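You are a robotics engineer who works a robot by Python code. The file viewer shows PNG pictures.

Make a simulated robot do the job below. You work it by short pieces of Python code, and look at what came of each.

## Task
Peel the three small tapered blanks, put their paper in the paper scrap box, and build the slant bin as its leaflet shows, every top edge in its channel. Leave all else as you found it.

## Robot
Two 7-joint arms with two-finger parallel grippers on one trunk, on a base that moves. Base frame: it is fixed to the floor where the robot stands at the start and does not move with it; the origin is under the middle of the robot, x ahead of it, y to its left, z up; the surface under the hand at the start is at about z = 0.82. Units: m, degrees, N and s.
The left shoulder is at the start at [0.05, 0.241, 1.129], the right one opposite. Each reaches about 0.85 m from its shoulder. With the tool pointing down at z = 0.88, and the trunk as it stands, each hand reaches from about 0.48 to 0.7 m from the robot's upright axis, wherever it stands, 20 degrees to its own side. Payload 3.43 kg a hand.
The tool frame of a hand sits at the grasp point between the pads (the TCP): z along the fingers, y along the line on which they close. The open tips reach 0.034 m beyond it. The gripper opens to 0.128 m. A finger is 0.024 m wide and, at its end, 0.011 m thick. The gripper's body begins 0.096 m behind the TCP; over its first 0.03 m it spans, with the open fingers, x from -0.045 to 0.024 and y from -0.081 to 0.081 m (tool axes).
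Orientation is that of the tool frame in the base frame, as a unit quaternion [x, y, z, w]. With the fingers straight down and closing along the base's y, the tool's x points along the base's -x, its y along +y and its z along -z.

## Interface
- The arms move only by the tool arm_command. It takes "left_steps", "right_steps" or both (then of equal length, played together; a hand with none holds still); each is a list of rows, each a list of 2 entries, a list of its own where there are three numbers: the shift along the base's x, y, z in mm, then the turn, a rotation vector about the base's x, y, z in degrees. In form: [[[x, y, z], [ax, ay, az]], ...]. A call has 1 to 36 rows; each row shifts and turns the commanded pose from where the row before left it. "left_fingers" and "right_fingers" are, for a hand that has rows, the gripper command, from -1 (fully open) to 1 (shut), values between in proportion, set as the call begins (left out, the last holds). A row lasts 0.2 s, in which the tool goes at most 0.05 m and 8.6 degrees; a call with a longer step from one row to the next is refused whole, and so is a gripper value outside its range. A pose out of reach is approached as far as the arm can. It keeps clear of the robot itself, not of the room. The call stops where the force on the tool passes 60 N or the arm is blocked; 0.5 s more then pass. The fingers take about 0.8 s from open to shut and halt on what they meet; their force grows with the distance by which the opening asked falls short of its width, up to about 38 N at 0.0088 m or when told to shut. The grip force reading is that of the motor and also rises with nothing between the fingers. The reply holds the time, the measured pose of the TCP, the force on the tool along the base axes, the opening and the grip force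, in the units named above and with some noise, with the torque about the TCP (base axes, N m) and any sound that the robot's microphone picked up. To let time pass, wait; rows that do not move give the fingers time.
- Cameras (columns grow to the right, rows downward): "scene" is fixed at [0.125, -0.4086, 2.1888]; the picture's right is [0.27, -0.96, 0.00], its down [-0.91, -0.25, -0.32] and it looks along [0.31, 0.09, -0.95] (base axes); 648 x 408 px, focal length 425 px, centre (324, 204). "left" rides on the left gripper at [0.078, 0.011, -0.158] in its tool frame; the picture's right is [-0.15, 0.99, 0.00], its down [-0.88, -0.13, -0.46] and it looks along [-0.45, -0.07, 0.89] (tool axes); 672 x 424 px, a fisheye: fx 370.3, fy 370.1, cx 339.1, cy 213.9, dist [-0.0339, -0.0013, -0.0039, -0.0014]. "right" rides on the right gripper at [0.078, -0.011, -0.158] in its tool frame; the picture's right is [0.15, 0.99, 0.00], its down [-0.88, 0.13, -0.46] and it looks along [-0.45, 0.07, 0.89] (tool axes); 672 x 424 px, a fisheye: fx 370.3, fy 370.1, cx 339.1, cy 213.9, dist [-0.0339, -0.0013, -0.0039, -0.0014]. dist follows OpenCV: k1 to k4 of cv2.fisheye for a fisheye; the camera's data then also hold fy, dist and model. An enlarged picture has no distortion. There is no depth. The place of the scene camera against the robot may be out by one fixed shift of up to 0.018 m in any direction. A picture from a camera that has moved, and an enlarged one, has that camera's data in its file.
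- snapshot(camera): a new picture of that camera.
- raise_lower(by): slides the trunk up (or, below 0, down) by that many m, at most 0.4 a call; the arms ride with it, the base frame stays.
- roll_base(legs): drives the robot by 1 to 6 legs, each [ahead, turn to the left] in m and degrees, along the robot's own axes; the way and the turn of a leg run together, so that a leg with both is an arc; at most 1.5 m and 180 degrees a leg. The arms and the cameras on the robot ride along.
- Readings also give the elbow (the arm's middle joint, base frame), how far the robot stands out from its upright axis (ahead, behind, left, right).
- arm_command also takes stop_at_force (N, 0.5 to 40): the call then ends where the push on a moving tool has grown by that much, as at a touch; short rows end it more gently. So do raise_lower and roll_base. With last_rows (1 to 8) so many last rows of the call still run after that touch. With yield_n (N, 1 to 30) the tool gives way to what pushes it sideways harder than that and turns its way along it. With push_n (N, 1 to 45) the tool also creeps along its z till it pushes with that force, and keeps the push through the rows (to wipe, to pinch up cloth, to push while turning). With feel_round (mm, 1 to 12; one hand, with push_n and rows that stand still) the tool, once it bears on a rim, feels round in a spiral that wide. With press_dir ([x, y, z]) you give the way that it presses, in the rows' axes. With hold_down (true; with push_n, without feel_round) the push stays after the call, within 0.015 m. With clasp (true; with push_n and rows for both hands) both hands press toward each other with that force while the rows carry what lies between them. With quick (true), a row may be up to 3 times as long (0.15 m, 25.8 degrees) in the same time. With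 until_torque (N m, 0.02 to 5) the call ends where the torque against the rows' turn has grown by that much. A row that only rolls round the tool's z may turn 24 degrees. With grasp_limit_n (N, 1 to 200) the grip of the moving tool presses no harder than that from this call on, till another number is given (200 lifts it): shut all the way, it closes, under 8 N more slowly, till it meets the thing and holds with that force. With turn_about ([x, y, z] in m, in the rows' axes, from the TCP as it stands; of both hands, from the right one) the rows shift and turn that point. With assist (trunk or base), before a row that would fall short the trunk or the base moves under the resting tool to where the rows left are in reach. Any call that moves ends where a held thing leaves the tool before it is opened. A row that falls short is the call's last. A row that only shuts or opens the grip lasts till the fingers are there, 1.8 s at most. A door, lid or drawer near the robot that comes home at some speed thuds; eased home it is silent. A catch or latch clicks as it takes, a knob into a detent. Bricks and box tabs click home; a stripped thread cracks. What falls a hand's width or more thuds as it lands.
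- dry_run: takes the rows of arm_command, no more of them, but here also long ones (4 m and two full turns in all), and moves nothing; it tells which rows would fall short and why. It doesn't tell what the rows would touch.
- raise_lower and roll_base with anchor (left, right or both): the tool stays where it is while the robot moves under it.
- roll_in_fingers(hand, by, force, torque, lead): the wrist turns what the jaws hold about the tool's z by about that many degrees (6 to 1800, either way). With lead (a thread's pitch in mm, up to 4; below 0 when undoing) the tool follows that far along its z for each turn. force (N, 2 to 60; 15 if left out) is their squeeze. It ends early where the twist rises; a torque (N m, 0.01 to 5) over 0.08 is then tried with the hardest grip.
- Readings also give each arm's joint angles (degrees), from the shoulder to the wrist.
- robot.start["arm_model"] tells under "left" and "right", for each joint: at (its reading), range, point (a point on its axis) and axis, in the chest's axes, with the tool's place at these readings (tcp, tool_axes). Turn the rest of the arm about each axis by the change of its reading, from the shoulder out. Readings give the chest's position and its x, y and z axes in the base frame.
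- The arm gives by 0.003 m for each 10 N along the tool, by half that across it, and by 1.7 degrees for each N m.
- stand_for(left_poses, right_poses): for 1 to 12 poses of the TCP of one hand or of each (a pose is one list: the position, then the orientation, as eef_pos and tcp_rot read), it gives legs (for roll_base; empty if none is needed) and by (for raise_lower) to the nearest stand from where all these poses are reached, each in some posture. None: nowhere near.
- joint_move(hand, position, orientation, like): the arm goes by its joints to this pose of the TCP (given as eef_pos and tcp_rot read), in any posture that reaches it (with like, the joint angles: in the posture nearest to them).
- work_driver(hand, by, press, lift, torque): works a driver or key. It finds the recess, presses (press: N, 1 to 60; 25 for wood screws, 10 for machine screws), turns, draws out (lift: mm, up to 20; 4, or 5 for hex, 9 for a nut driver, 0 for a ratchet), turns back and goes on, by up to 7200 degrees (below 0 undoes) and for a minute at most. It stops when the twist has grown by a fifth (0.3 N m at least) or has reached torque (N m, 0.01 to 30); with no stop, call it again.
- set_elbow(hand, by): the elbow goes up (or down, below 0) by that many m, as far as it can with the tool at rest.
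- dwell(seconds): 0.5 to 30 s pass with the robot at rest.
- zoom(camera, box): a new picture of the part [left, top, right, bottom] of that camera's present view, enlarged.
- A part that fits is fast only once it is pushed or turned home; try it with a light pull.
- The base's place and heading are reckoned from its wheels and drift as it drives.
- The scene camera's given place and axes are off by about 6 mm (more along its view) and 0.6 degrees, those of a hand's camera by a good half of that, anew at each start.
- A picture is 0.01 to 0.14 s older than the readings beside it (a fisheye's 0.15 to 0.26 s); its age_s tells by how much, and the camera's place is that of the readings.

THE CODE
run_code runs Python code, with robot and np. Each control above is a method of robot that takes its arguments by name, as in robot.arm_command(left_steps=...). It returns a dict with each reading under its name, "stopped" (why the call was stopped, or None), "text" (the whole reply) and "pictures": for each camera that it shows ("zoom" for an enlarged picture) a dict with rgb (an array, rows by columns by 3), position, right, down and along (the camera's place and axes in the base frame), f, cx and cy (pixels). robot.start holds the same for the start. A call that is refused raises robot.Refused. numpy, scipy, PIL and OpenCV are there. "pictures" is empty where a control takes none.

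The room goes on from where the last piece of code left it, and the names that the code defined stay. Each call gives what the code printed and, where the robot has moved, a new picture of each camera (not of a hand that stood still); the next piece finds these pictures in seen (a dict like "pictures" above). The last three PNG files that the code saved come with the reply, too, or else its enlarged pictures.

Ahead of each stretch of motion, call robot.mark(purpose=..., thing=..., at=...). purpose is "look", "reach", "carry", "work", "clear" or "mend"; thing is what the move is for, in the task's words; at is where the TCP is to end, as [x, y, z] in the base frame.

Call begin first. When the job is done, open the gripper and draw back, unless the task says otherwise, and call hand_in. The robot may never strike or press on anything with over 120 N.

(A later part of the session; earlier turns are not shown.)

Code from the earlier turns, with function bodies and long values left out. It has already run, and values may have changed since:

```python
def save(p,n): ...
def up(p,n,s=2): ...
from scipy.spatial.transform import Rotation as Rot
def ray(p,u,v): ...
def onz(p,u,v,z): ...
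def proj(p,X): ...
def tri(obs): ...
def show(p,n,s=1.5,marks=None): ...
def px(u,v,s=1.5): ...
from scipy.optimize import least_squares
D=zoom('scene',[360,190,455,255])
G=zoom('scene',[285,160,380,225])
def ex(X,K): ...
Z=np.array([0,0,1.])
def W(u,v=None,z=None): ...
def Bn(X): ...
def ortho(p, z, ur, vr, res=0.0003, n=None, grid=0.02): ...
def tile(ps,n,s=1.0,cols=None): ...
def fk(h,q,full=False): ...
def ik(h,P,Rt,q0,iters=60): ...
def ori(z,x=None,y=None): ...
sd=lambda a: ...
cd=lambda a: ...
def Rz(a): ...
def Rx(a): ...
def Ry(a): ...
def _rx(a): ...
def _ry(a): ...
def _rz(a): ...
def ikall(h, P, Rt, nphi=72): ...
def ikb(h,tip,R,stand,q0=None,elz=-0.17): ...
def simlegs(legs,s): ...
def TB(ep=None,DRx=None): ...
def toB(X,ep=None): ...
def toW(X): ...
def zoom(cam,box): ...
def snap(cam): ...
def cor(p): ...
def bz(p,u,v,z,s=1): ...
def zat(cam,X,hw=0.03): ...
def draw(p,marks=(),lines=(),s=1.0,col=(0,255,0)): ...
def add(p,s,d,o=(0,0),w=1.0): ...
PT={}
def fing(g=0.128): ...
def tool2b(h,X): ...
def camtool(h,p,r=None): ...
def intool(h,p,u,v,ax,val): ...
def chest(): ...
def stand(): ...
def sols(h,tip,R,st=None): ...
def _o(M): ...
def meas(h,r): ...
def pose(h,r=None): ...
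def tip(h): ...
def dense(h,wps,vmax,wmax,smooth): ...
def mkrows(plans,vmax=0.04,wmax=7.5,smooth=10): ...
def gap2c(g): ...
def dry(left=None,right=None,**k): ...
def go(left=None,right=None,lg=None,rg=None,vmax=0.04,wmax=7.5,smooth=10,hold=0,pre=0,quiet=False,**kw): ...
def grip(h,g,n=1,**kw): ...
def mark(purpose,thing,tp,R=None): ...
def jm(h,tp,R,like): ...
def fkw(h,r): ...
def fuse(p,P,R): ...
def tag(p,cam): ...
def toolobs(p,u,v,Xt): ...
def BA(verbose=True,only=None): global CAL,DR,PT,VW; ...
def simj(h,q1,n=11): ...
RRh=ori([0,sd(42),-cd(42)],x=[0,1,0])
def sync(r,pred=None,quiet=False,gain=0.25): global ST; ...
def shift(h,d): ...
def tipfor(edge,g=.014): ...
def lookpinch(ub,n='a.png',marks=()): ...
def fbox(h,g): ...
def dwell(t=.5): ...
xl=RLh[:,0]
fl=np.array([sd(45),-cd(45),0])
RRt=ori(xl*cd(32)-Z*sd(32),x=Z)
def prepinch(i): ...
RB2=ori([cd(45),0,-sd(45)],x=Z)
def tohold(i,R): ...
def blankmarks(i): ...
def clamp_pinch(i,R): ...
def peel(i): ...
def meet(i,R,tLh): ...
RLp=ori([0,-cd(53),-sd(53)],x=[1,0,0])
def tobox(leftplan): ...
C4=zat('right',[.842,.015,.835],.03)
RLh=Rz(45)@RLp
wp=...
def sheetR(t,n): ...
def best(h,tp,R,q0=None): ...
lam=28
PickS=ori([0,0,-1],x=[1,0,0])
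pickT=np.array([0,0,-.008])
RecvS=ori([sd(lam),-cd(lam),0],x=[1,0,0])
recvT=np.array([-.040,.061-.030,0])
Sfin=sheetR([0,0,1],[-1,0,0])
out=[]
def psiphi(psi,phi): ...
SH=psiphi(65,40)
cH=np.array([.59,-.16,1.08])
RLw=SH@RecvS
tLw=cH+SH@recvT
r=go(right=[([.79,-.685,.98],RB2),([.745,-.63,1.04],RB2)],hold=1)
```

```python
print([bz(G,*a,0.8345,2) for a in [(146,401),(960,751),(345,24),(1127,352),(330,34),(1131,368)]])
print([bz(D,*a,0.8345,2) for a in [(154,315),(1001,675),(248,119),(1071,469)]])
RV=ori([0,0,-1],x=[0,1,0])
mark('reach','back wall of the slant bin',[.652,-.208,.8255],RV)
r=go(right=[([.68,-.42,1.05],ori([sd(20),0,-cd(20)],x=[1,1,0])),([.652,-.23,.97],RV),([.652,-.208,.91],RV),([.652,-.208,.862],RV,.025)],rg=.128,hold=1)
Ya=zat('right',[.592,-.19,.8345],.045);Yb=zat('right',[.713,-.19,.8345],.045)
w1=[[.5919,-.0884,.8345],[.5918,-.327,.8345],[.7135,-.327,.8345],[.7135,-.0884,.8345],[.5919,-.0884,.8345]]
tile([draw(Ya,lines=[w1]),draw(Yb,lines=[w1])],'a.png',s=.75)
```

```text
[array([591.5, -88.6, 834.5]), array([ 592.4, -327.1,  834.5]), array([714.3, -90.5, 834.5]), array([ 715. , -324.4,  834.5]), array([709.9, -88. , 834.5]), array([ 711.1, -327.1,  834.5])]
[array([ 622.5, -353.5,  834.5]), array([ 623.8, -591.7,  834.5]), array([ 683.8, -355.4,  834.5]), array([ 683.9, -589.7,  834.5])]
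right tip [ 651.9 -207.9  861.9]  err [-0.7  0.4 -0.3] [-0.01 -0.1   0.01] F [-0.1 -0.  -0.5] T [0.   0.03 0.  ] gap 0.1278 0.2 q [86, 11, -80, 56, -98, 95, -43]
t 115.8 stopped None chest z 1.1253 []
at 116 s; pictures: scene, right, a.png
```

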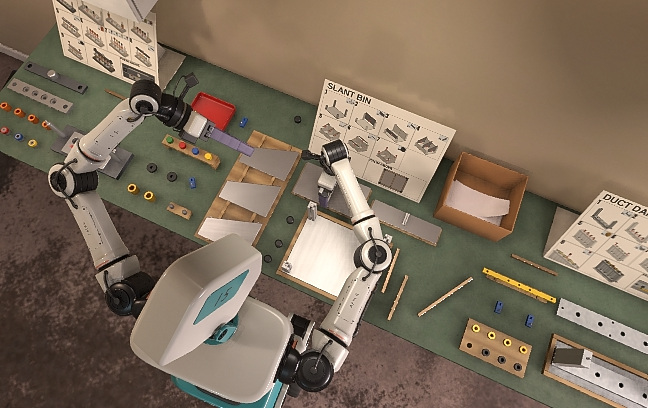

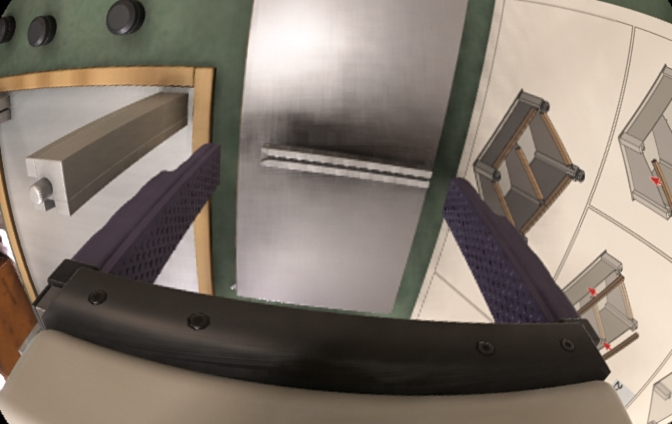

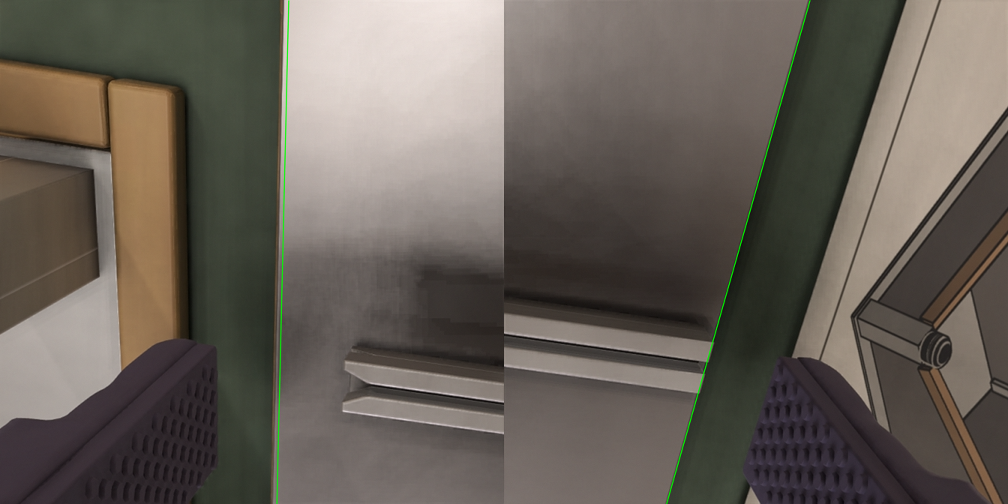

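```python
r=go(right=[([.6525,-.208,.8255],RV)],vmax=.018,smooth=6,stop_at_force=6) if False else go(right=[([.6525,-.208,.8255],RV)],vmax=.015,smooth=6)
r=grip('right',0)
mark('carry','back wall of the slant bin',cH+SH@pickT,SH@PickS)
r=go(right=[([.6525,-.208,.86],RV)],vmax=.015,smooth=6,hold=2)
```

```text
right tip [ 652.6 -208.   825.7]  err [ 0.5 -0.1  1. ] [ 0.1  -0.08  0.05] F [-0.3 -0.2 -0.5] T [-0.02 -0.04  0.  ] gap 0.1278 0.1 q [83, 11, -81, 55, -100, 92, -43]
t 117.1 stopped None chest z 1.1253 []
right tip [ 652.6 -208.   825.7]  err [ 0.4 -0.1  0.6] [ 0.01 -0.11  0.03] F [-0.  -0.2  0.3] T [-0.3   0.29 -0.02] gap 0.1225 37.9 q [83, 11, -81, 56, -100, 92, -43]
t 118.2 stopped None chest z 1.1253 []
right tip [ 652.5 -207.9  860. ]  err [-0.2  0.3 -0.1] [ 0.12 -0.09 -0.02] F [-0.1  0.4 -4.3] T [ 0.02  0.01 -0.02] gap 0.1225 37.7 q [86, 11, -80, 56, -98, 95, -43]
t 119.5 stopped None chest z 1.1253 []
at 120 s; pictures: scene, right
```

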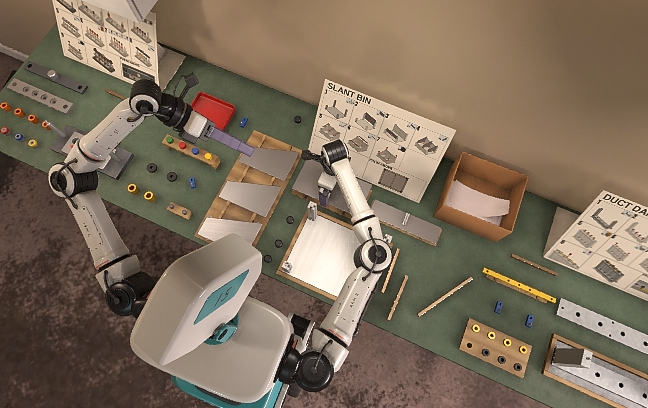

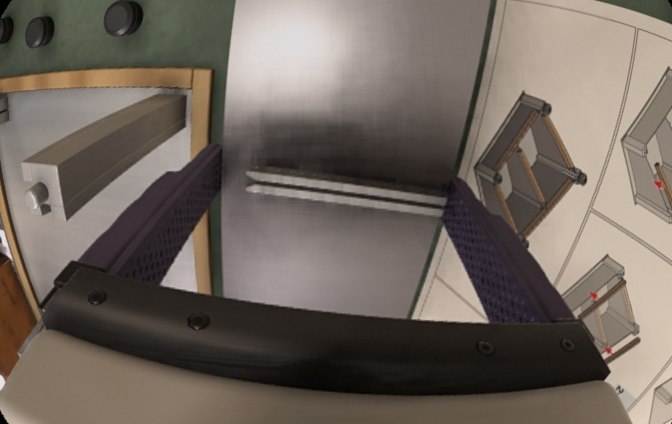

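```python
POSTS={'FL':(.351,-.1877,.902),'FR':(.351,-.4377,.902),'BL':(.541,-.1875,.962),'BR':(.541,-.4375,.962)}
def sweep(h,wps,ptsT,**k):
    T,Q=dense(h,wps,k.get('vmax',.04),k.get('wmax',7.5),10);R=Rot.from_quat(Q[::5]).as_matrix();X=T[::5,None]+np.einsum('nij,mj->nmi',R,ptsT);X=X.reshape(-1,3)
    m=(X[:,1]<-.06)&(X[:,1]>-.51)&(X[:,2]<1.12);out={'leaflet':((.735+.52*(X[m,2]-.82)-X[m,0]).min() if m.any() else 1),'zmin':X[:,2].min()}
    for n,(u,v,z) in POSTS.items():
        d=np.c_[np.maximum(np.abs(X[:,0]-u)-.011,0),np.maximum(np.abs(X[:,1]-v)-.011,0),np.maximum(X[:,2]-z,0)];out[n]=np.linalg.norm(d,axis=1).min()
    o='left' if h=='right' else 'right';P,Ro=pose(o);seg=np.array([P+Ro[:,2]*s for s in np.linspace(-.2,.034,12)])
    out['other']=np.linalg.norm(X[:,None]-seg[None],axis=2).min()
    print({k:round(float(v)*1000) for k,v in out.items()})
def rect(w,h_): return np.array([[a,t,0] for a in np.linspace(-w/2,w/2,9) for t in np.linspace(-h_/2,h_/2,5)])
ptsW=(rect(.2385,.1225)-pickT)@PickS
wr=[([.645,-.205,.985],RV),([.625,-.195,1.04],Rz(-25)@RV),(cH+SH@pickT,SH@PickS)]
sweep('right',wr,ptsW);dry(right=wr)
```

```text
{'leaflet': 46, 'zmin': 868, 'FL': 164, 'FR': 248, 'BL': 34, 'BR': 107, 'other': 102}
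22 rows: every row is in reach
at 120 s; pictures: scene
```

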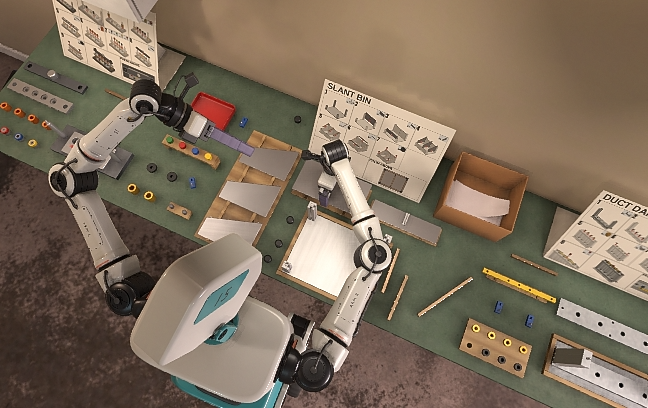

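```python
r=go(right=wr,left=[(tLw-.14*RLw[:,2],RLw,.001),(tLw-.062*RLw[:,2],RLw,.015)],hold=1)
def sheetpose(h,TS,tS):
    P,R=pose(h);S_=R@TS.T;return tip(h)-S_@tS,S_
def outline(c,S_,w,h_,n=0.): return [c+S_@np.array([a*w/2,t*h_/2,n]) for a,t in ((1,1),(1,-1),(-1,-1),(-1,1),(1,1))]
c,S_=sheetpose('right',PickS,pickT)
Ya=zat('left',c+S_@[-.02,.06,0],.09);Ys=zat('scene',c,.13)
tile([draw(Ya,lines=[outline(c,S_,.2385,.1225)]),draw(Ys,lines=[outline(c,S_,.2385,.1225)])],'a.png')
```

```text
left tip [ 550.8  -81.1 1145.7]  err [ 0.4 -1.   0.1] [ 0.03 -0.06 -0.03] F [0.6 1.5 0. ] T [-0.01 -0.05  0.03] gap 0.0346 0.1 q [110, 45, -81, 93, -53, 69, 35]
right tip [ 592.7 -154.6 1074.7]  err [ 0.1 -0.6 -0.7] [ 0.15 -0.04 -0.25] F [-0.4  1.  -4.5] T [-0.09  0.01 -0.06] gap 0.1225 38.2 q [95, 47, -74, 105, -80, 58, 89]
t 124.8 stopped None chest z 1.1272 []
at 125 s; pictures: scene, right, left, a.png
```

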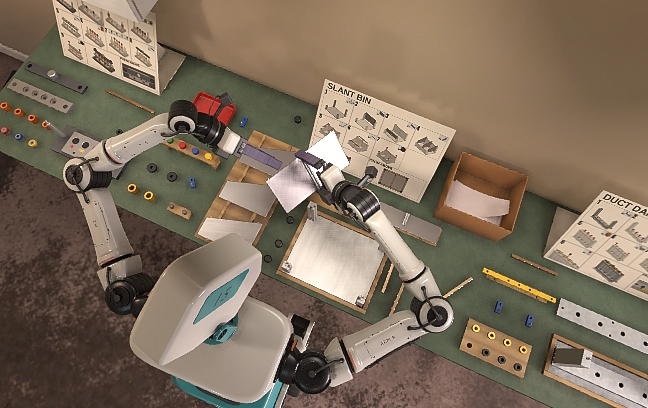

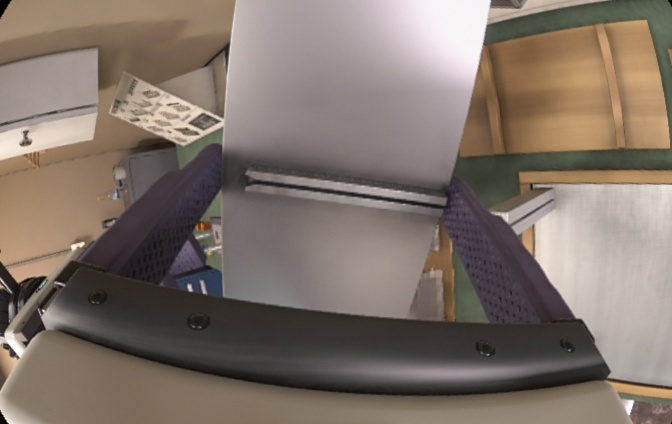

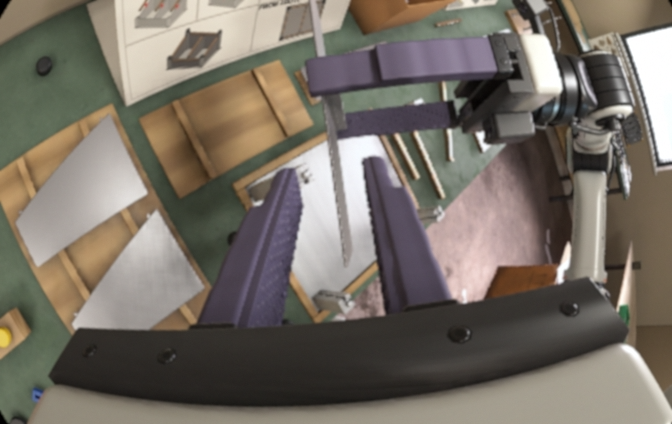

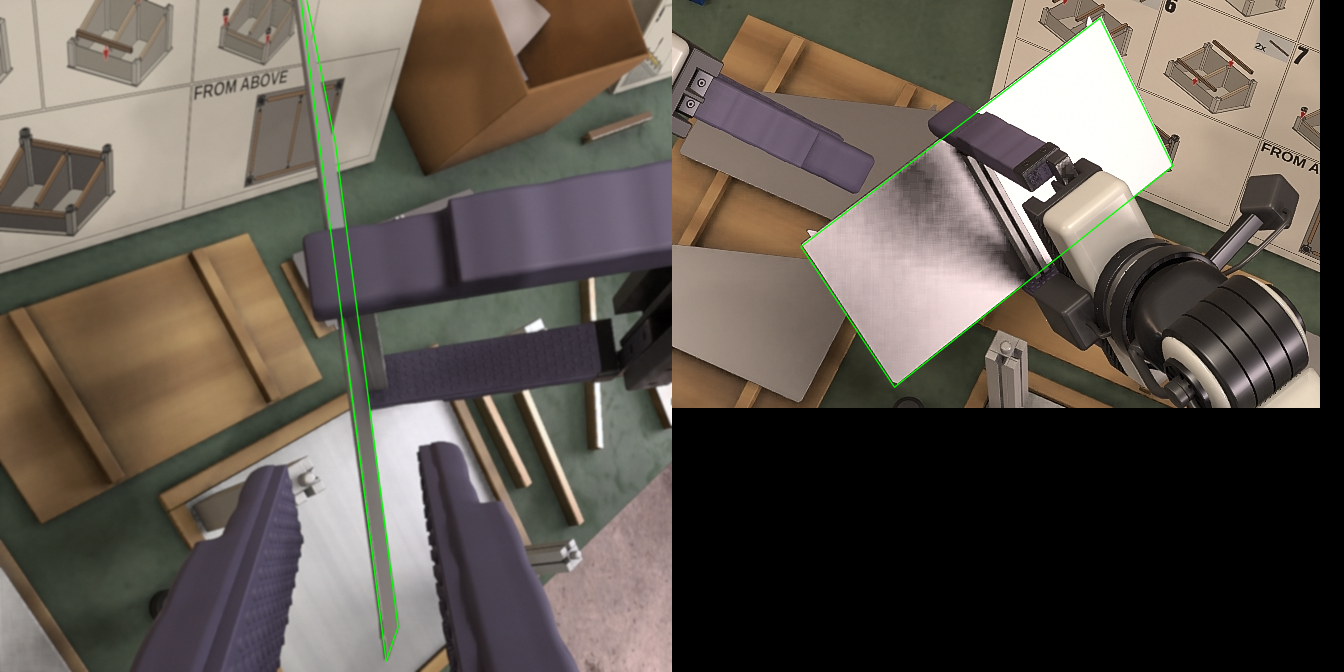

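```python
tLw=c+S_@recvT+S_[:,2]*-.0003;RLw=S_@RecvS
mark('reach','back wall of the slant bin',tLw,RLw)
r=go(left=[(tLw,RLw)],vmax=.025,smooth=6)
r=grip('left',0)
mark('clear','back wall of the slant bin',tip('right')-.06*pose('right')[1][:,2],pose('right')[1])
r=grip('right',.128)
Rr=pose('right')[1]
r=go(right=[(tip('right')-.05*Rr[:,2],Rr)],vmax=.025,smooth=6,hold=1)
c,S_=sheetpose('left',RecvS,recvT)
Ya=zoom('right',[150,0,520,330]);Ys=zat('scene',c,.13)
tile([draw(Ya,lines=[outline(c,S_,.2385,.1225)]),draw(Ys,lines=[outline(c,S_,.2385,.1225)])],'a.png')
```

```text
left tip [ 562.6 -124.8 1103.7]  err [0.7 0.7 1. ] [-0.07 -0.04 -0.01] F [ 0.4 -0.  -0.1] T [ 0.03 -0.    0.  ] gap 0.0346 0.2 q [107, 40, -84, 94, -58, 62, 37]
right tip [ 592.7 -154.6 1074.7]  err [ 0.3 -0.6 -0.3] [ 0.04 -0.1  -0.12] F [-0.4  0.1 -3.9] T [-0.09  0.05  0.05] gap 0.1225 38.0 q [95, 47, -74, 105, -80, 58, 88]
t 125.9 stopped None chest z 1.1272 []
left tip [ 562.6 -124.8 1103.7]  err [0.6 0.2 0.4] [-0.01 -0.01  0.03] F [-0.2 -0.4  0.3] T [ 0.04 -0.03 -0.04] gap 0.0012 38.2 q [107, 40, -84, 94, -58, 62, 37]
right tip [ 592.7 -154.6 1074.7]  err [ 0.6 -0.5 -0.5] [-0.12 -0.02 -0.04] F [ 0.4  0.2 -4.2] T [-0.07  0.05  0.02] gap 0.1225 38.5 q [95, 46, -74, 105, -80, 58, 88]
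t 126.9 stopped None chest z 1.1272 []
right tip [ 592.7 -154.6 1074.7]  err [ 0.5 -1.2  0.9] [-0.01 -0.1  -0.03] F [ 0.1  0.2 -3.1] T [0.04 0.03 0.  ] gap 0.1278 0.1 q [95, 46, -74, 105, -80, 58, 88]
t 127.7 stopped None chest z 1.1272 []
right tip [ 576.4 -189.3 1107.1]  err [-0.   0.2  1.4] [-0.04 -0.03 -0.09] F [-0.   0.9  0. ] T [-0.05 -0.01  0.  ] gap 0.1278 0.2 q [98, 52, -71, 107, -74, 63, 86]
t 129.0 stopped None chest z 1.1272 []
at 129 s; pictures: scene, right, left, a.png
```

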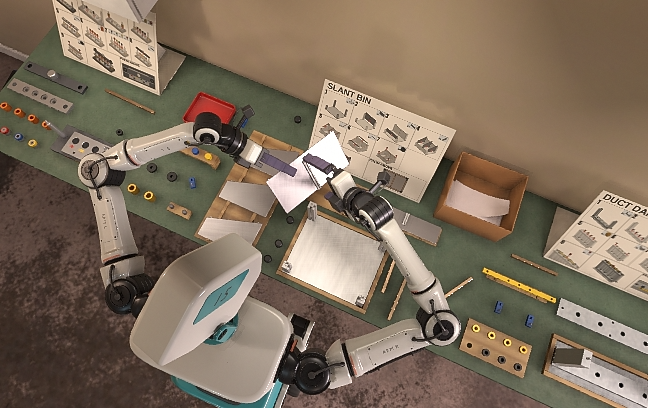

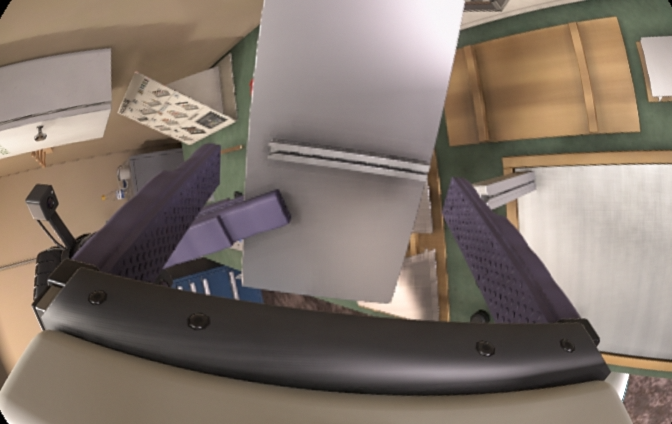

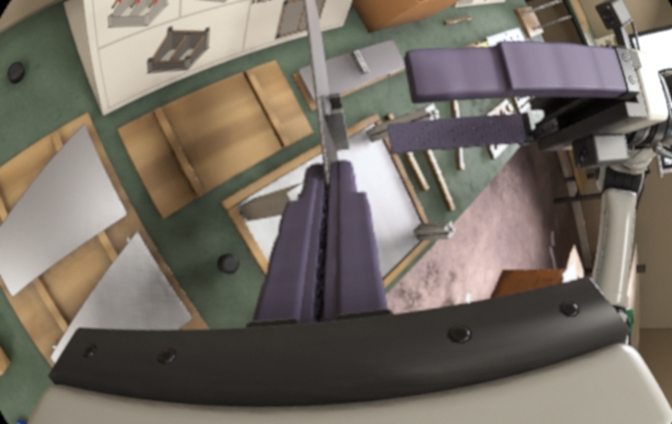

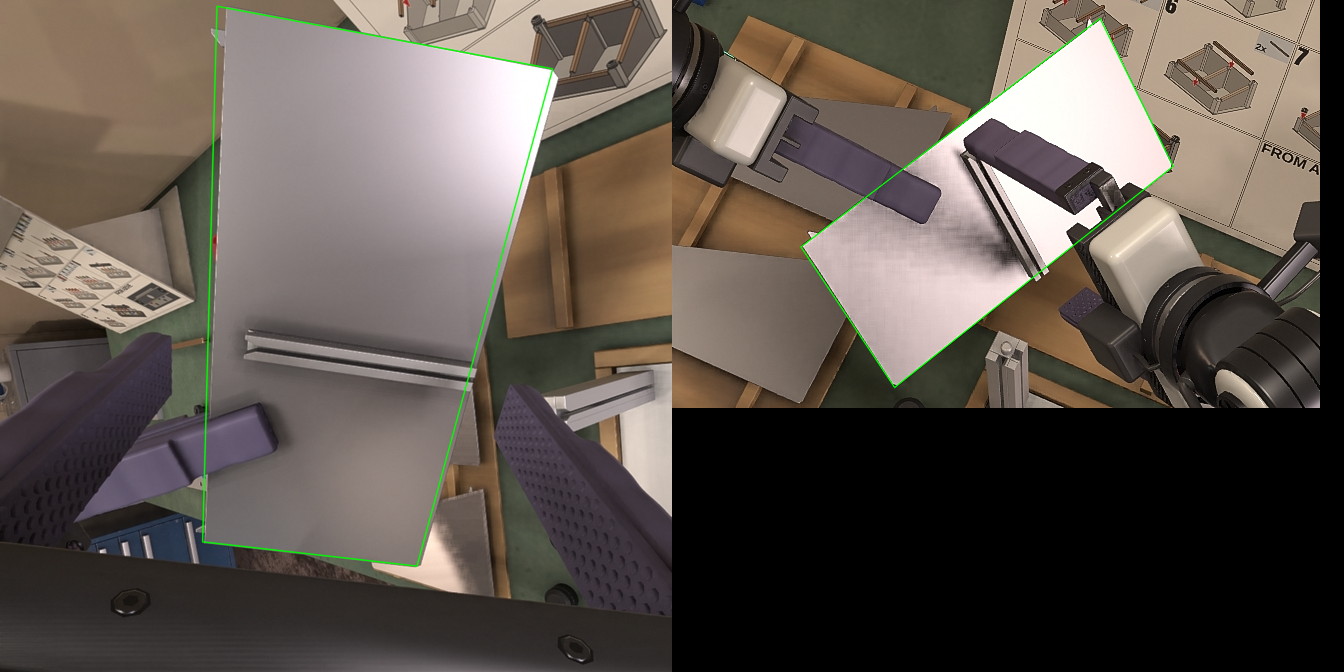

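```python
def handpts(g=.128):
    p=[[0,s*(g/2+.008),z] for s in (1,-1) for z in np.linspace(-.13,0,6)]+[[x,y,z] for x in(-.045,.024) for y in np.linspace(-.081,.081,5) for z in (-.13,-.19)]+[[.078,0,-.192],[.095,0,-.2],[0,0,-.23],[0,0,-.27]]
    return np.array(p)
def two(wl,wr,pl,pr,**k):
    X=[]
    for h,w,p in (('left',wl,pl),('right',wr,pr)):
        T,Q=dense(h,w,k.get('vmax',.04),7.5,10);i=np.linspace(0,len(T)-1,40).astype(int);X.append(T[i,None]+np.einsum('nij,mj->nmi',Rot.from_quat(Q[i]).as_matrix(),p))
    d=np.linalg.norm(X[0][:,:,None]-X[1][:,None],axis=3).min((1,2));print('hand to hand',(d[::3]*1000).round().astype(int).tolist())
RLi=Sfin@RecvS
def insL(c): return np.array(c)+Sfin@recvT
CB=np.array([.541,-.3125,.824+.06125])
wl=[(tip('left')+[-.005,.0,.01],RLw,.002),(insL(CB+[.005,.07,.185]),Rz(15)@RLi),(insL(CB+[0,0,.15]),RLi,.025)]
Rlook=ori([.55,.55,-.63],x=Z);tlook=np.array([.475,-.535,1.02])
wr=[([.53,-.36,1.13],ori([.35,.7,-.63],x=[1,-.5,.6])),([.48,-.50,1.08],Rlook),(tlook,Rlook)]
ptsL=(rect(.2385,.1225)-recvT)@RecvS
sweep('left',wl,ptsL);two(wl,wr,np.vstack([ptsL,handpts(0)]),handpts());sweep('right',wr,handpts());dry(left=wl,right=wr)
```

```text
{'leaflet': 164, 'zmin': 974, 'FL': 168, 'FR': 193, 'BL': 12, 'BR': 12, 'other': 5}
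hand to hand [44, 52, 87, 125, 163, 184, 186, 186, 184, 180, 172, 158, 137, 129]
{'leaflet': 299, 'zmin': 1020, 'FL': 248, 'FR': 138, 'BL': 96, 'BR': 113, 'other': 69}
20 rows: every row is in reach
at 129 s; pictures: scene
```

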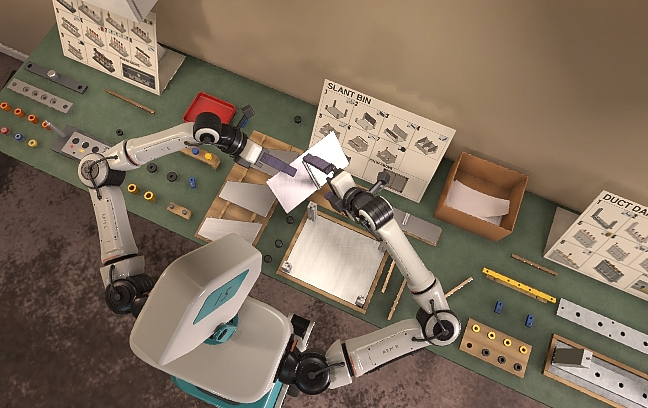

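```python
mark('carry','back wall of the slant bin',insL(CB),RLi)
r=go(left=wl,right=wr,hold=2)
def wallpts(w,h_): return {'bR':[w/2-.0025,-h_/2,0],'bR2':[w/2,-h_/2+.004,0],'bL':[-w/2+.0025,-h_/2,0],'bL2':[-w/2,-h_/2+.004,0],'tR':[w/2,h_/2,0],'tL':[-w/2,h_/2,0]}
def wallline(c,S_,w,h_,n=0): return [c+S_@np.array(a+[n]) for a in ([w/2,h_/2],[w/2,-h_/2+.004],[w/2-.0025,-h_/2],[-w/2+.0025,-h_/2],[-w/2,-h_/2+.004],[-w/2,h_/2],[w/2,h_/2])]
def postline(n): return [PT[n+'_'+k] for k in ('nl','nr','fr','fl','nl')]
c,S_=sheetpose('left',RecvS,recvT);ln=[wallline(c,S_,.2385,.1225),postline('BL'),postline('BR')]
Ya=zat('right',[.541,-.43,.965],.035);Yb=zat('right',[.541,-.195,.965],.05);Yc=zat('left',[.541,-.43,.965],.035);Ys=zat('scene',[.541,-.43,1.0],.04)
tile([draw(Ya,lines=ln),draw(Yb,lines=ln),draw(Yc,lines=ln),draw(Ys,lines=ln)],'a.png',cols=2)
```

```text
left tip [ 541.1 -272.8 1066.2]  err [ 0.1 -1.1 -0.2] [-0.02 -0.18 -0.02] F [-0.2 -0.1 -4.4] T [0.2  0.01 0.  ] gap 0.0012 38.0 q [109, 3, -83, 65, -63, 80, -26]
right tip [ 475.3 -535.1 1019.8]  err [ 1.3 -0.6 -0.7] [-0.12 -0.02  0.26] F [ 0.   0.  -0.1] T [-0.02 -0.01  0.05] gap 0.1278 0.0 q [88, 113, -75, 114, -49, 64, -46]
t 133.4 stopped None chest z 1.1176 []
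at 133 s; pictures: scene, right, left, a.png
```

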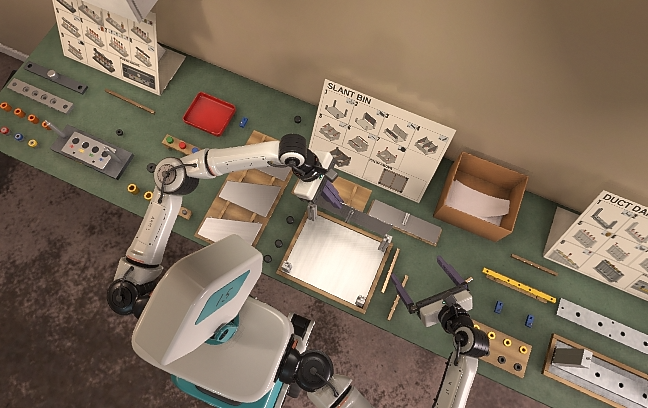

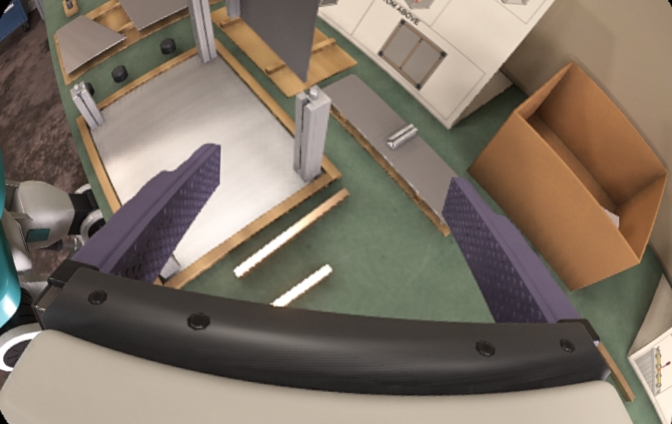

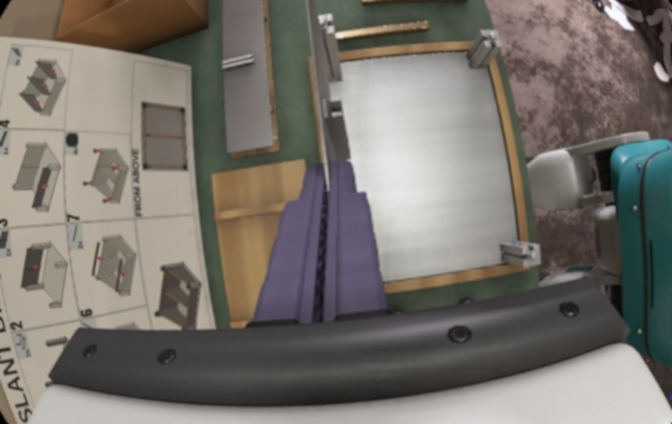

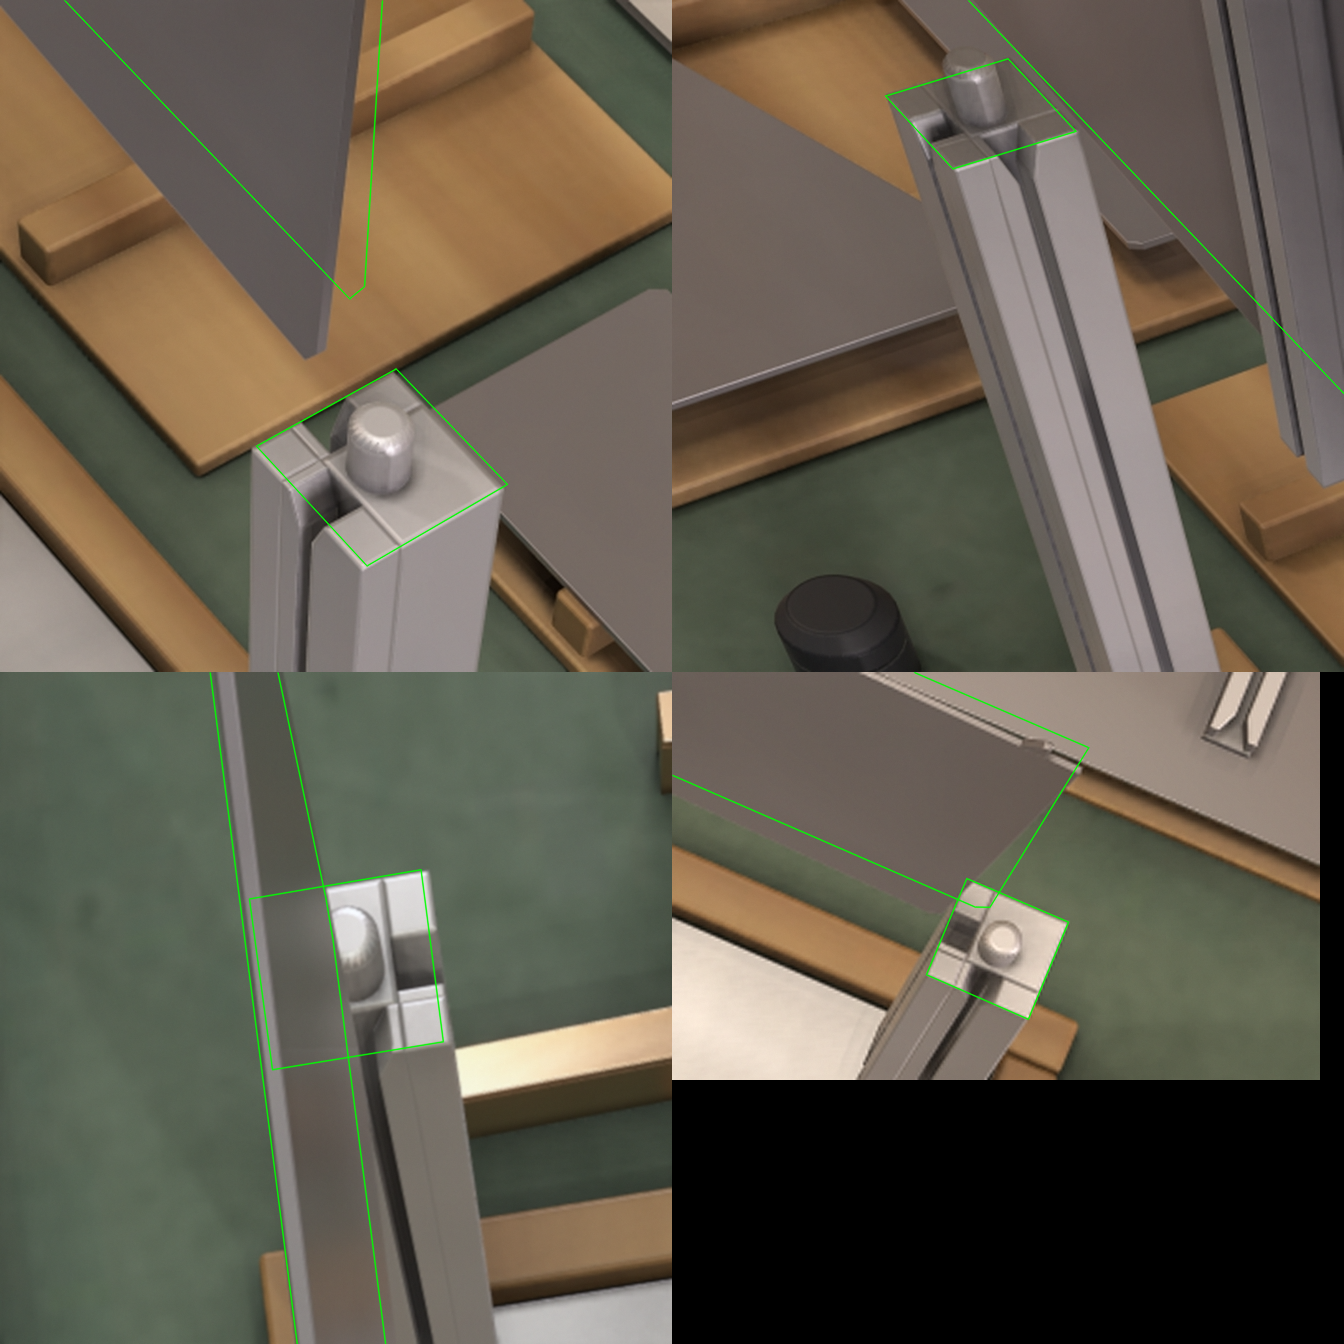

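```python
def fitsheet(c,S_,obs,free=(0,1,5),sig=None):
    # obs: (pic,u,v,point in sheet axes); free: indexes of [ta,tt,tn,ra,rt,rn]
    def mk(x):
        k=np.zeros(6);k[list(free)]=x;return c+S_@k[:3],S_@Rot.from_rotvec(k[3:]).as_matrix()
    rs=[ray(cor(p),u,v) for p,u,v,_ in obs]
    def f(x):
        c2,S2=mk(x);e=[]
        for (o,d),ob in zip(rs,obs): w=c2+S2@np.array(ob[3])-o;e.append(w-d*(w@d))
        return np.concatenate(e)*1000
    s=least_squares(f,np.zeros(len(free)),x_scale=1e-3);k=np.zeros(6);k[list(free)]=s.x
    print('shift mm',(k[:3]*1000).round(1),'turn deg',np.degrees(k[3:]).round(2),'res',np.linalg.norm(s.fun.reshape(-1,3),axis=1).round(1));return mk(s.x)
WP=wallpts(.2385,.1225)
off=lambda p,n:[p[0],p[1],n]
c2,S2=fitsheet(c,S_,[(Ya,306,359,off(WP['bR'],.0008)),(Ya,320,349,off(WP['bR2'],.0008)),(Ys,1081-672,772-672,WP['tR'])])
print([(k,((c2+S2@np.array(v))*1000).round(1)) for k,v in WP.items()])
ln=[wallline(c2,S2,.2385,.1225)]
Ys2=zat('scene',c2,.13);tile([draw(Ys2,lines=ln,s=1.5)],'a.png')
```

```text
shift mm [-2.4 -7.5  0. ] turn deg [ 0.    0.   -3.67] res [0.1 0.1 0.1]
[('bR', array([ 541.2, -423. ,  959.1])), ('bR2', array([ 541.2, -425.7,  962.9])), ('bL', array([ 541.2, -189.9,  974. ])), ('bL2', array([ 541.2, -187.7,  978.2])), ('tR', array([ 541. , -433.3, 1081.2])), ('tL', array([ 541.1, -195.3, 1096.4]))]
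at 133 s; pictures: a.png
```

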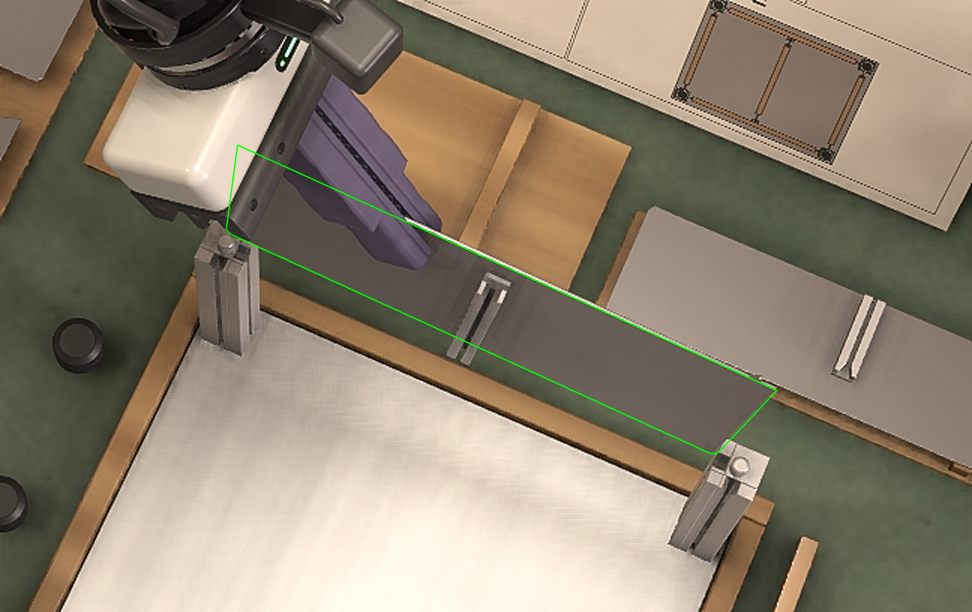

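```python
def inhand(h,c,S_):
    P,R=pose(h);return S_.T@R,S_.T@(tip(h)-c)
def place(H,c,S_): return np.array(c)+S_@H[1],S_@H[0]
H=inhand('left',c2,S2);print(H[1])
r=go(left=[place(H,CB+[0,0,.1365],Sfin)],vmax=.01,smooth=5,hold=1)
c,S_=sheetpose('left',*H);ln=[wallline(c,S_,.2385,.1225,.0008),postline('BL'),postline('BR')]
Ya=zat('right',[.541,-.43,.962],.025);Yb=zat('right',[.541,-.195,.962],.03);Ys=zat('scene',[.541,-.43,1.0],.04)
tile([draw(Ya,lines=ln),draw(Yb,lines=ln)],'a.png')
```

```text
[-0.04    0.0361 -0.    ]
left tip [ 541.1 -272.3 1058. ]  err [0.4 0.6 0.8] [ 0.32 -0.01  0.03] F [-0.7 -0.3 -4.3] T [0.25 0.   0.01] gap 0.0012 37.9 q [107, 6, -82, 69, -64, 76, -26]
t 134.3 stopped None chest z 1.1176 []
at 134 s; pictures: scene, left, a.png
```

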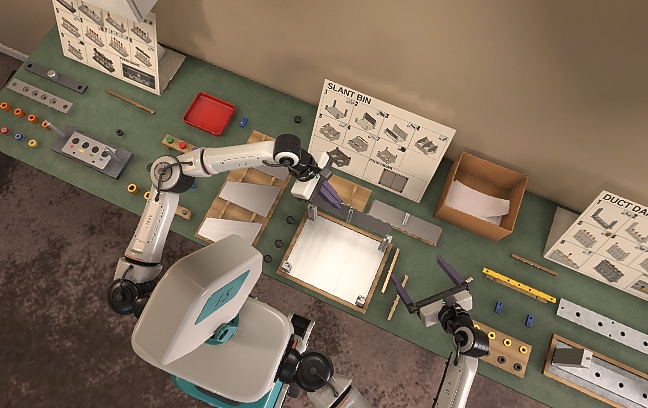

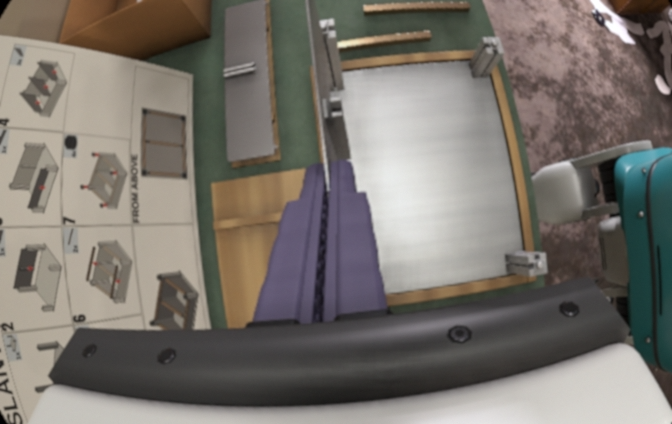

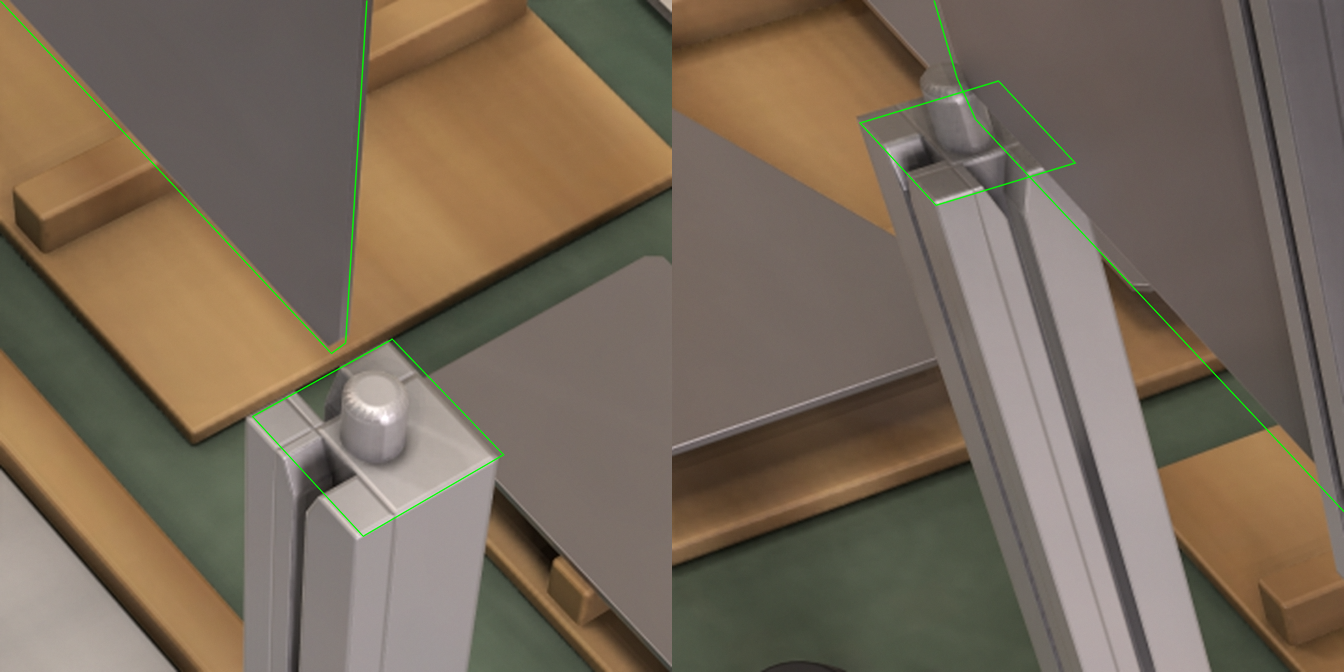

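```python
Sc=Rz(.3)@Sfin;CBc=CB+[-.0006,.0004,0]
mark('carry','back wall of the slant bin',*place(H,CBc,Sc))
r=go(left=[place(H,CBc+[0,0,.125],Sc),place(H,CBc+[0,0,-.002],Sc)],vmax=.012,smooth=3,stop_at_force=8)
c,S_=sheetpose('left',*H);print('bottom z',c[2]-.06125)
```

```text
left tip [ 540.2 -272.6  919.3]  err [ 0.6 -1.2 -0.3] [-0.55  0.23 -0.36] F [-0.1 -4.2 -3.2] T [ 0.27  0.01 -0.01] gap 0.0012 38.2 q [94, 9, -90, 79, -73, 62, -26]
t 140.2 stopped None chest z 1.1176 []
bottom z 0.822194714123616
at 140 s; pictures: scene, left
```

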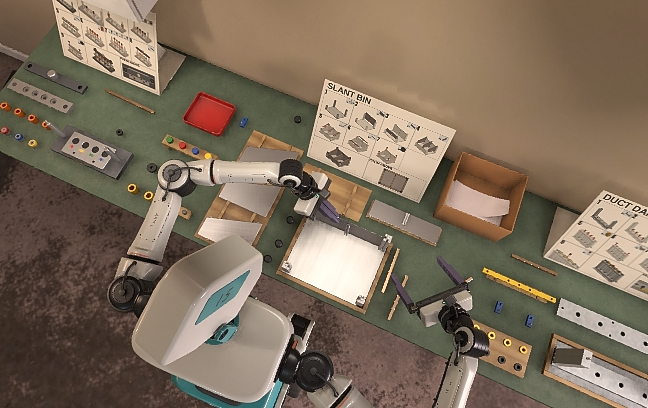

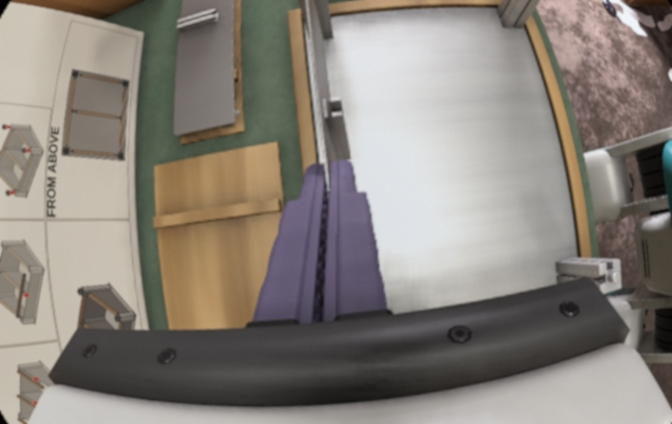

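```python
ln=[wallline(CB,Sfin,.2385,.1225,.0008)]
Ya=zat('right',[.541,-.36,.87],.10);Ys=zat('scene',[.541,-.3125,.88],.10)
tile([draw(Ya,lines=ln),draw(Ys,lines=ln)],'a.png')
```

```text
at 140 s; pictures: a.png
```

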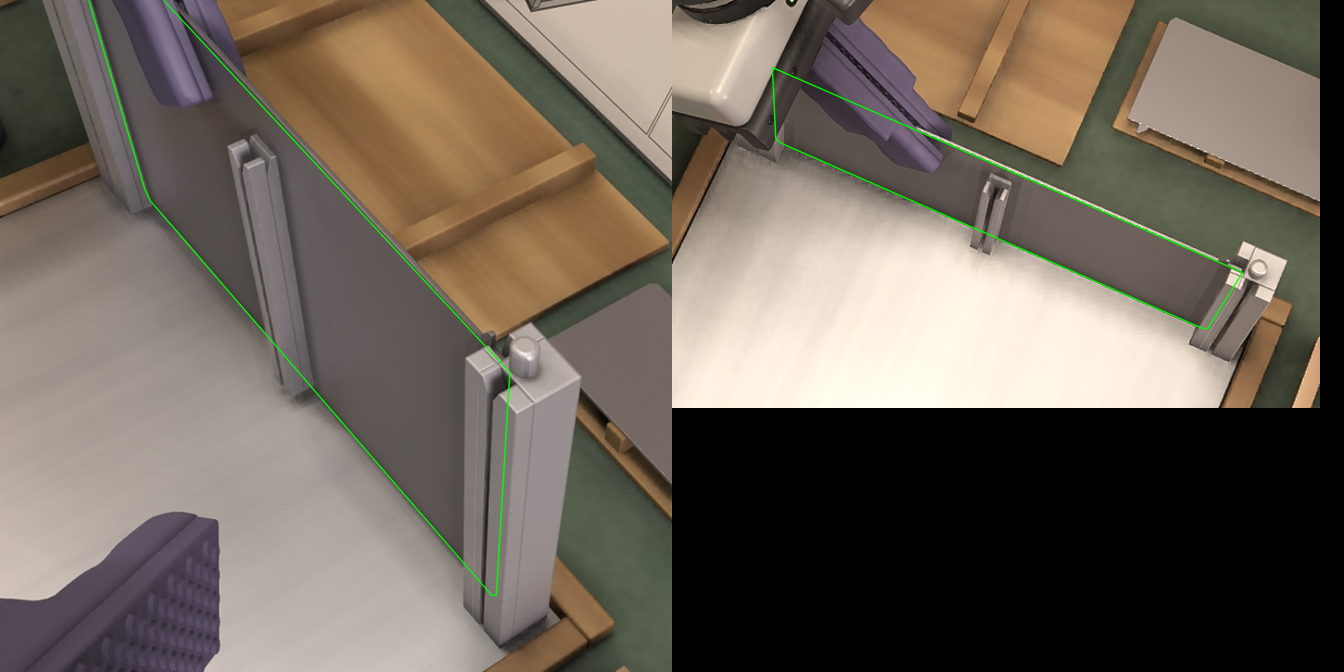

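```python
r=go(left=[(tip('left')+[0,-.0008,-.005],pose('left')[1])],vmax=.002,smooth=0,stop_at_force=8)
print(r['text'].split('\n')[-3:])
```

```text
left tip [ 540.6 -273.4  919. ]  err [0.5 0.  4.7] [-0.18  0.16 -0.16] F [-0.8 -0.  -1.7] T [ 0.23  0.02 -0.01] gap 0.0012 38.2 q [94, 9, -89, 79, -73, 63, -26]
t 141.5 stopped stopped in row 3 (left hand): the force on the tool changed by as much as was asked; the commanded pose now lies on the row's line, as far along as the tool got chest z 1.1175 ["stopped in row 3 (left hand): the force on the tool changed by as much as was asked; the commanded pose now lies on the row's line, as far along as the tool got"]
['chest position: [0.0363, -0.1643, 1.1175]', 'chest axes: [[0.9936, -0.1129, -0.0001], [0.1129, 0.9936, 0.0001], [0.0001, -0.0001, 1.0]]', "stopped in row 3 (left hand): the force on the tool changed by as much as was asked; the commanded pose now lies on the row's line, as far along as the tool got"]
at 141 s; pictures: scene
```

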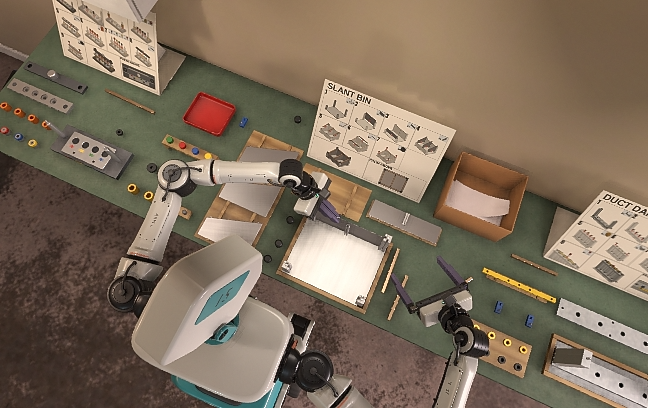

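```python
mark('clear','back wall of the slant bin',tip('left')-.08*pose('left')[1][:,2],pose('left')[1])
r=grip('left',.034)
lam2=20;RecvF=ori([-sd(lam2),-cd(lam2),0],x=[-1,0,0]);recvTF=np.array([.024,.0303-.026,0]);pickTF=np.array([-.008,0,-.008])
SF=sheetR([0,0,1],[1,0,0]);CF=np.array([.351,-.3127,.824+.0303])
for z in (0,.1): print('ins',best('left',CF+[0,0,z]+SF@recvTF,SF@RecvF).round(0))
def bg(b,g): return sheetR([cd(b)*cd(g),sd(b)*cd(g),sd(g)],[-cd(b)*sd(g),-sd(b)*sd(g),cd(g)])
out=[]
for b in (180,165,150,135,120):
  for g in (0,15,30,45):
    S_=bg(b,g)
    for c in ([.46,-.32,1.05],[.52,-.36,1.05],[.52,-.28,1.05],[.46,-.40,1.05],[.58,-.36,1.05]):
        a=best('right',np.array(c)+S_@pickTF,S_@PickS);bb=best('left',np.array(c)+S_@recvTF,S_@RecvF)
        if a is not None and bb is not None: out.append((round(min(a[10],bb[10])),b,g,c,a[:7].round(0).tolist(),bb[:7].round(0).tolist()))
for o in sorted(out,key=lambda o:-o[0])[:12]: print(o)
```

```text
left tip [ 540.6 -273.4  919. ]  err [-0.4  0.2  0.9] [ 0.43 -0.04  0.49] F [-0.4  0.1 -0.8] T [-0.    0.01  0.03] gap 0.0343 0.0 q [94, 9, -90, 79, -73, 63, -25]
t 142.2 stopped None chest z 1.1176 []
ins [ 91.   2. -92. 110. -95.  69.  16.   0.   0.   0.  25.]
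ins [112.   2. -90. 107. -73.  65.  12.   0.   0.   0.  25.]
(27, 120, 30, [0.46, -0.32, 1.05], [133.0, 55.0, -118.0, 99.0, -36.0, 88.0, 13.0], [67.0, 14.0, -52.0, 108.0, -101.0, 64.0, -83.0])
(27, 120, 30, [0.52, -0.28, 1.05], [129.0, 41.0, -120.0, 84.0, -32.0, 87.0, 7.0], [63.0, 14.0, -43.0, 98.0, -96.0, 71.0, -97.0])
(26, 120, 0, [0.52, -0.28, 1.05], [135.0, 31.0, -116.0, 94.0, -53.0, 89.0, 26.0], [95.0, 33.0, -108.0, 104.0, 51.0, 20.0, 127.0])
(26, 120, 15, [0.52, -0.28, 1.05], [129.0, 38.0, -113.0, 89.0, -46.0, 89.0, 19.0], [67.0, 29.0, -61.0, 104.0, -80.0, 38.0, -110.0])
(25, 135, 0, [0.52, -0.28, 1.05], [135.0, 31.0, -116.0, 93.0, -53.0, 89.0, 11.0], [64.0, 35.0, -74.0, 119.0, 22.0, -15.0, 138.0])
(25, 120, 45, [0.52, -0.28, 1.05], [118.0, 46.0, -113.0, 78.0, -26.0, 90.0, 3.0], [83.0, 14.0, -58.0, 87.0, -83.0, 74.0, -91.0])
(24, 135, 15, [0.52, -0.28, 1.05], [134.0, 32.0, -123.0, 84.0, -39.0, 89.0, -1.0], [113.0, 31.0, -116.0, 119.0, -14.0, -13.0, -145.0])
(24, 120, 15, [0.46, -0.32, 1.05], [142.0, 48.0, -123.0, 104.0, -43.0, 87.0, 19.0], [92.0, 30.0, -92.0, 114.0, 89.0, -12.0, 97.0])
(24, 120, 45, [0.46, -0.32, 1.05], [118.0, 60.0, -107.0, 93.0, -31.0, 91.0, 8.0], [87.0, 13.0, -66.0, 97.0, -84.0, 66.0, -78.0])
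(23, 120, 0, [0.46, -0.32, 1.05], [147.0, 40.0, -124.0, 109.0, -49.0, 86.0, 27.0], [64.0, 30.0, -74.0, 115.0, 88.0, -11.0, 73.0])
(22, 135, 0, [0.52, -0.36, 1.05], [136.0, 43.0, -118.0, 96.0, -57.0, 93.0, 4.0], [105.0, 15.0, -118.0, 111.0, 139.0, 36.0, 53.0])
(22, 120, 0, [0.52, -0.36, 1.05], [136.0, 43.0, -117.0, 97.0, -57.0, 93.0, 19.0], [66.0, 20.0, -73.0, 97.0, 114.0, -15.0, 46.0])
at 142 s; pictures: scene, left
```

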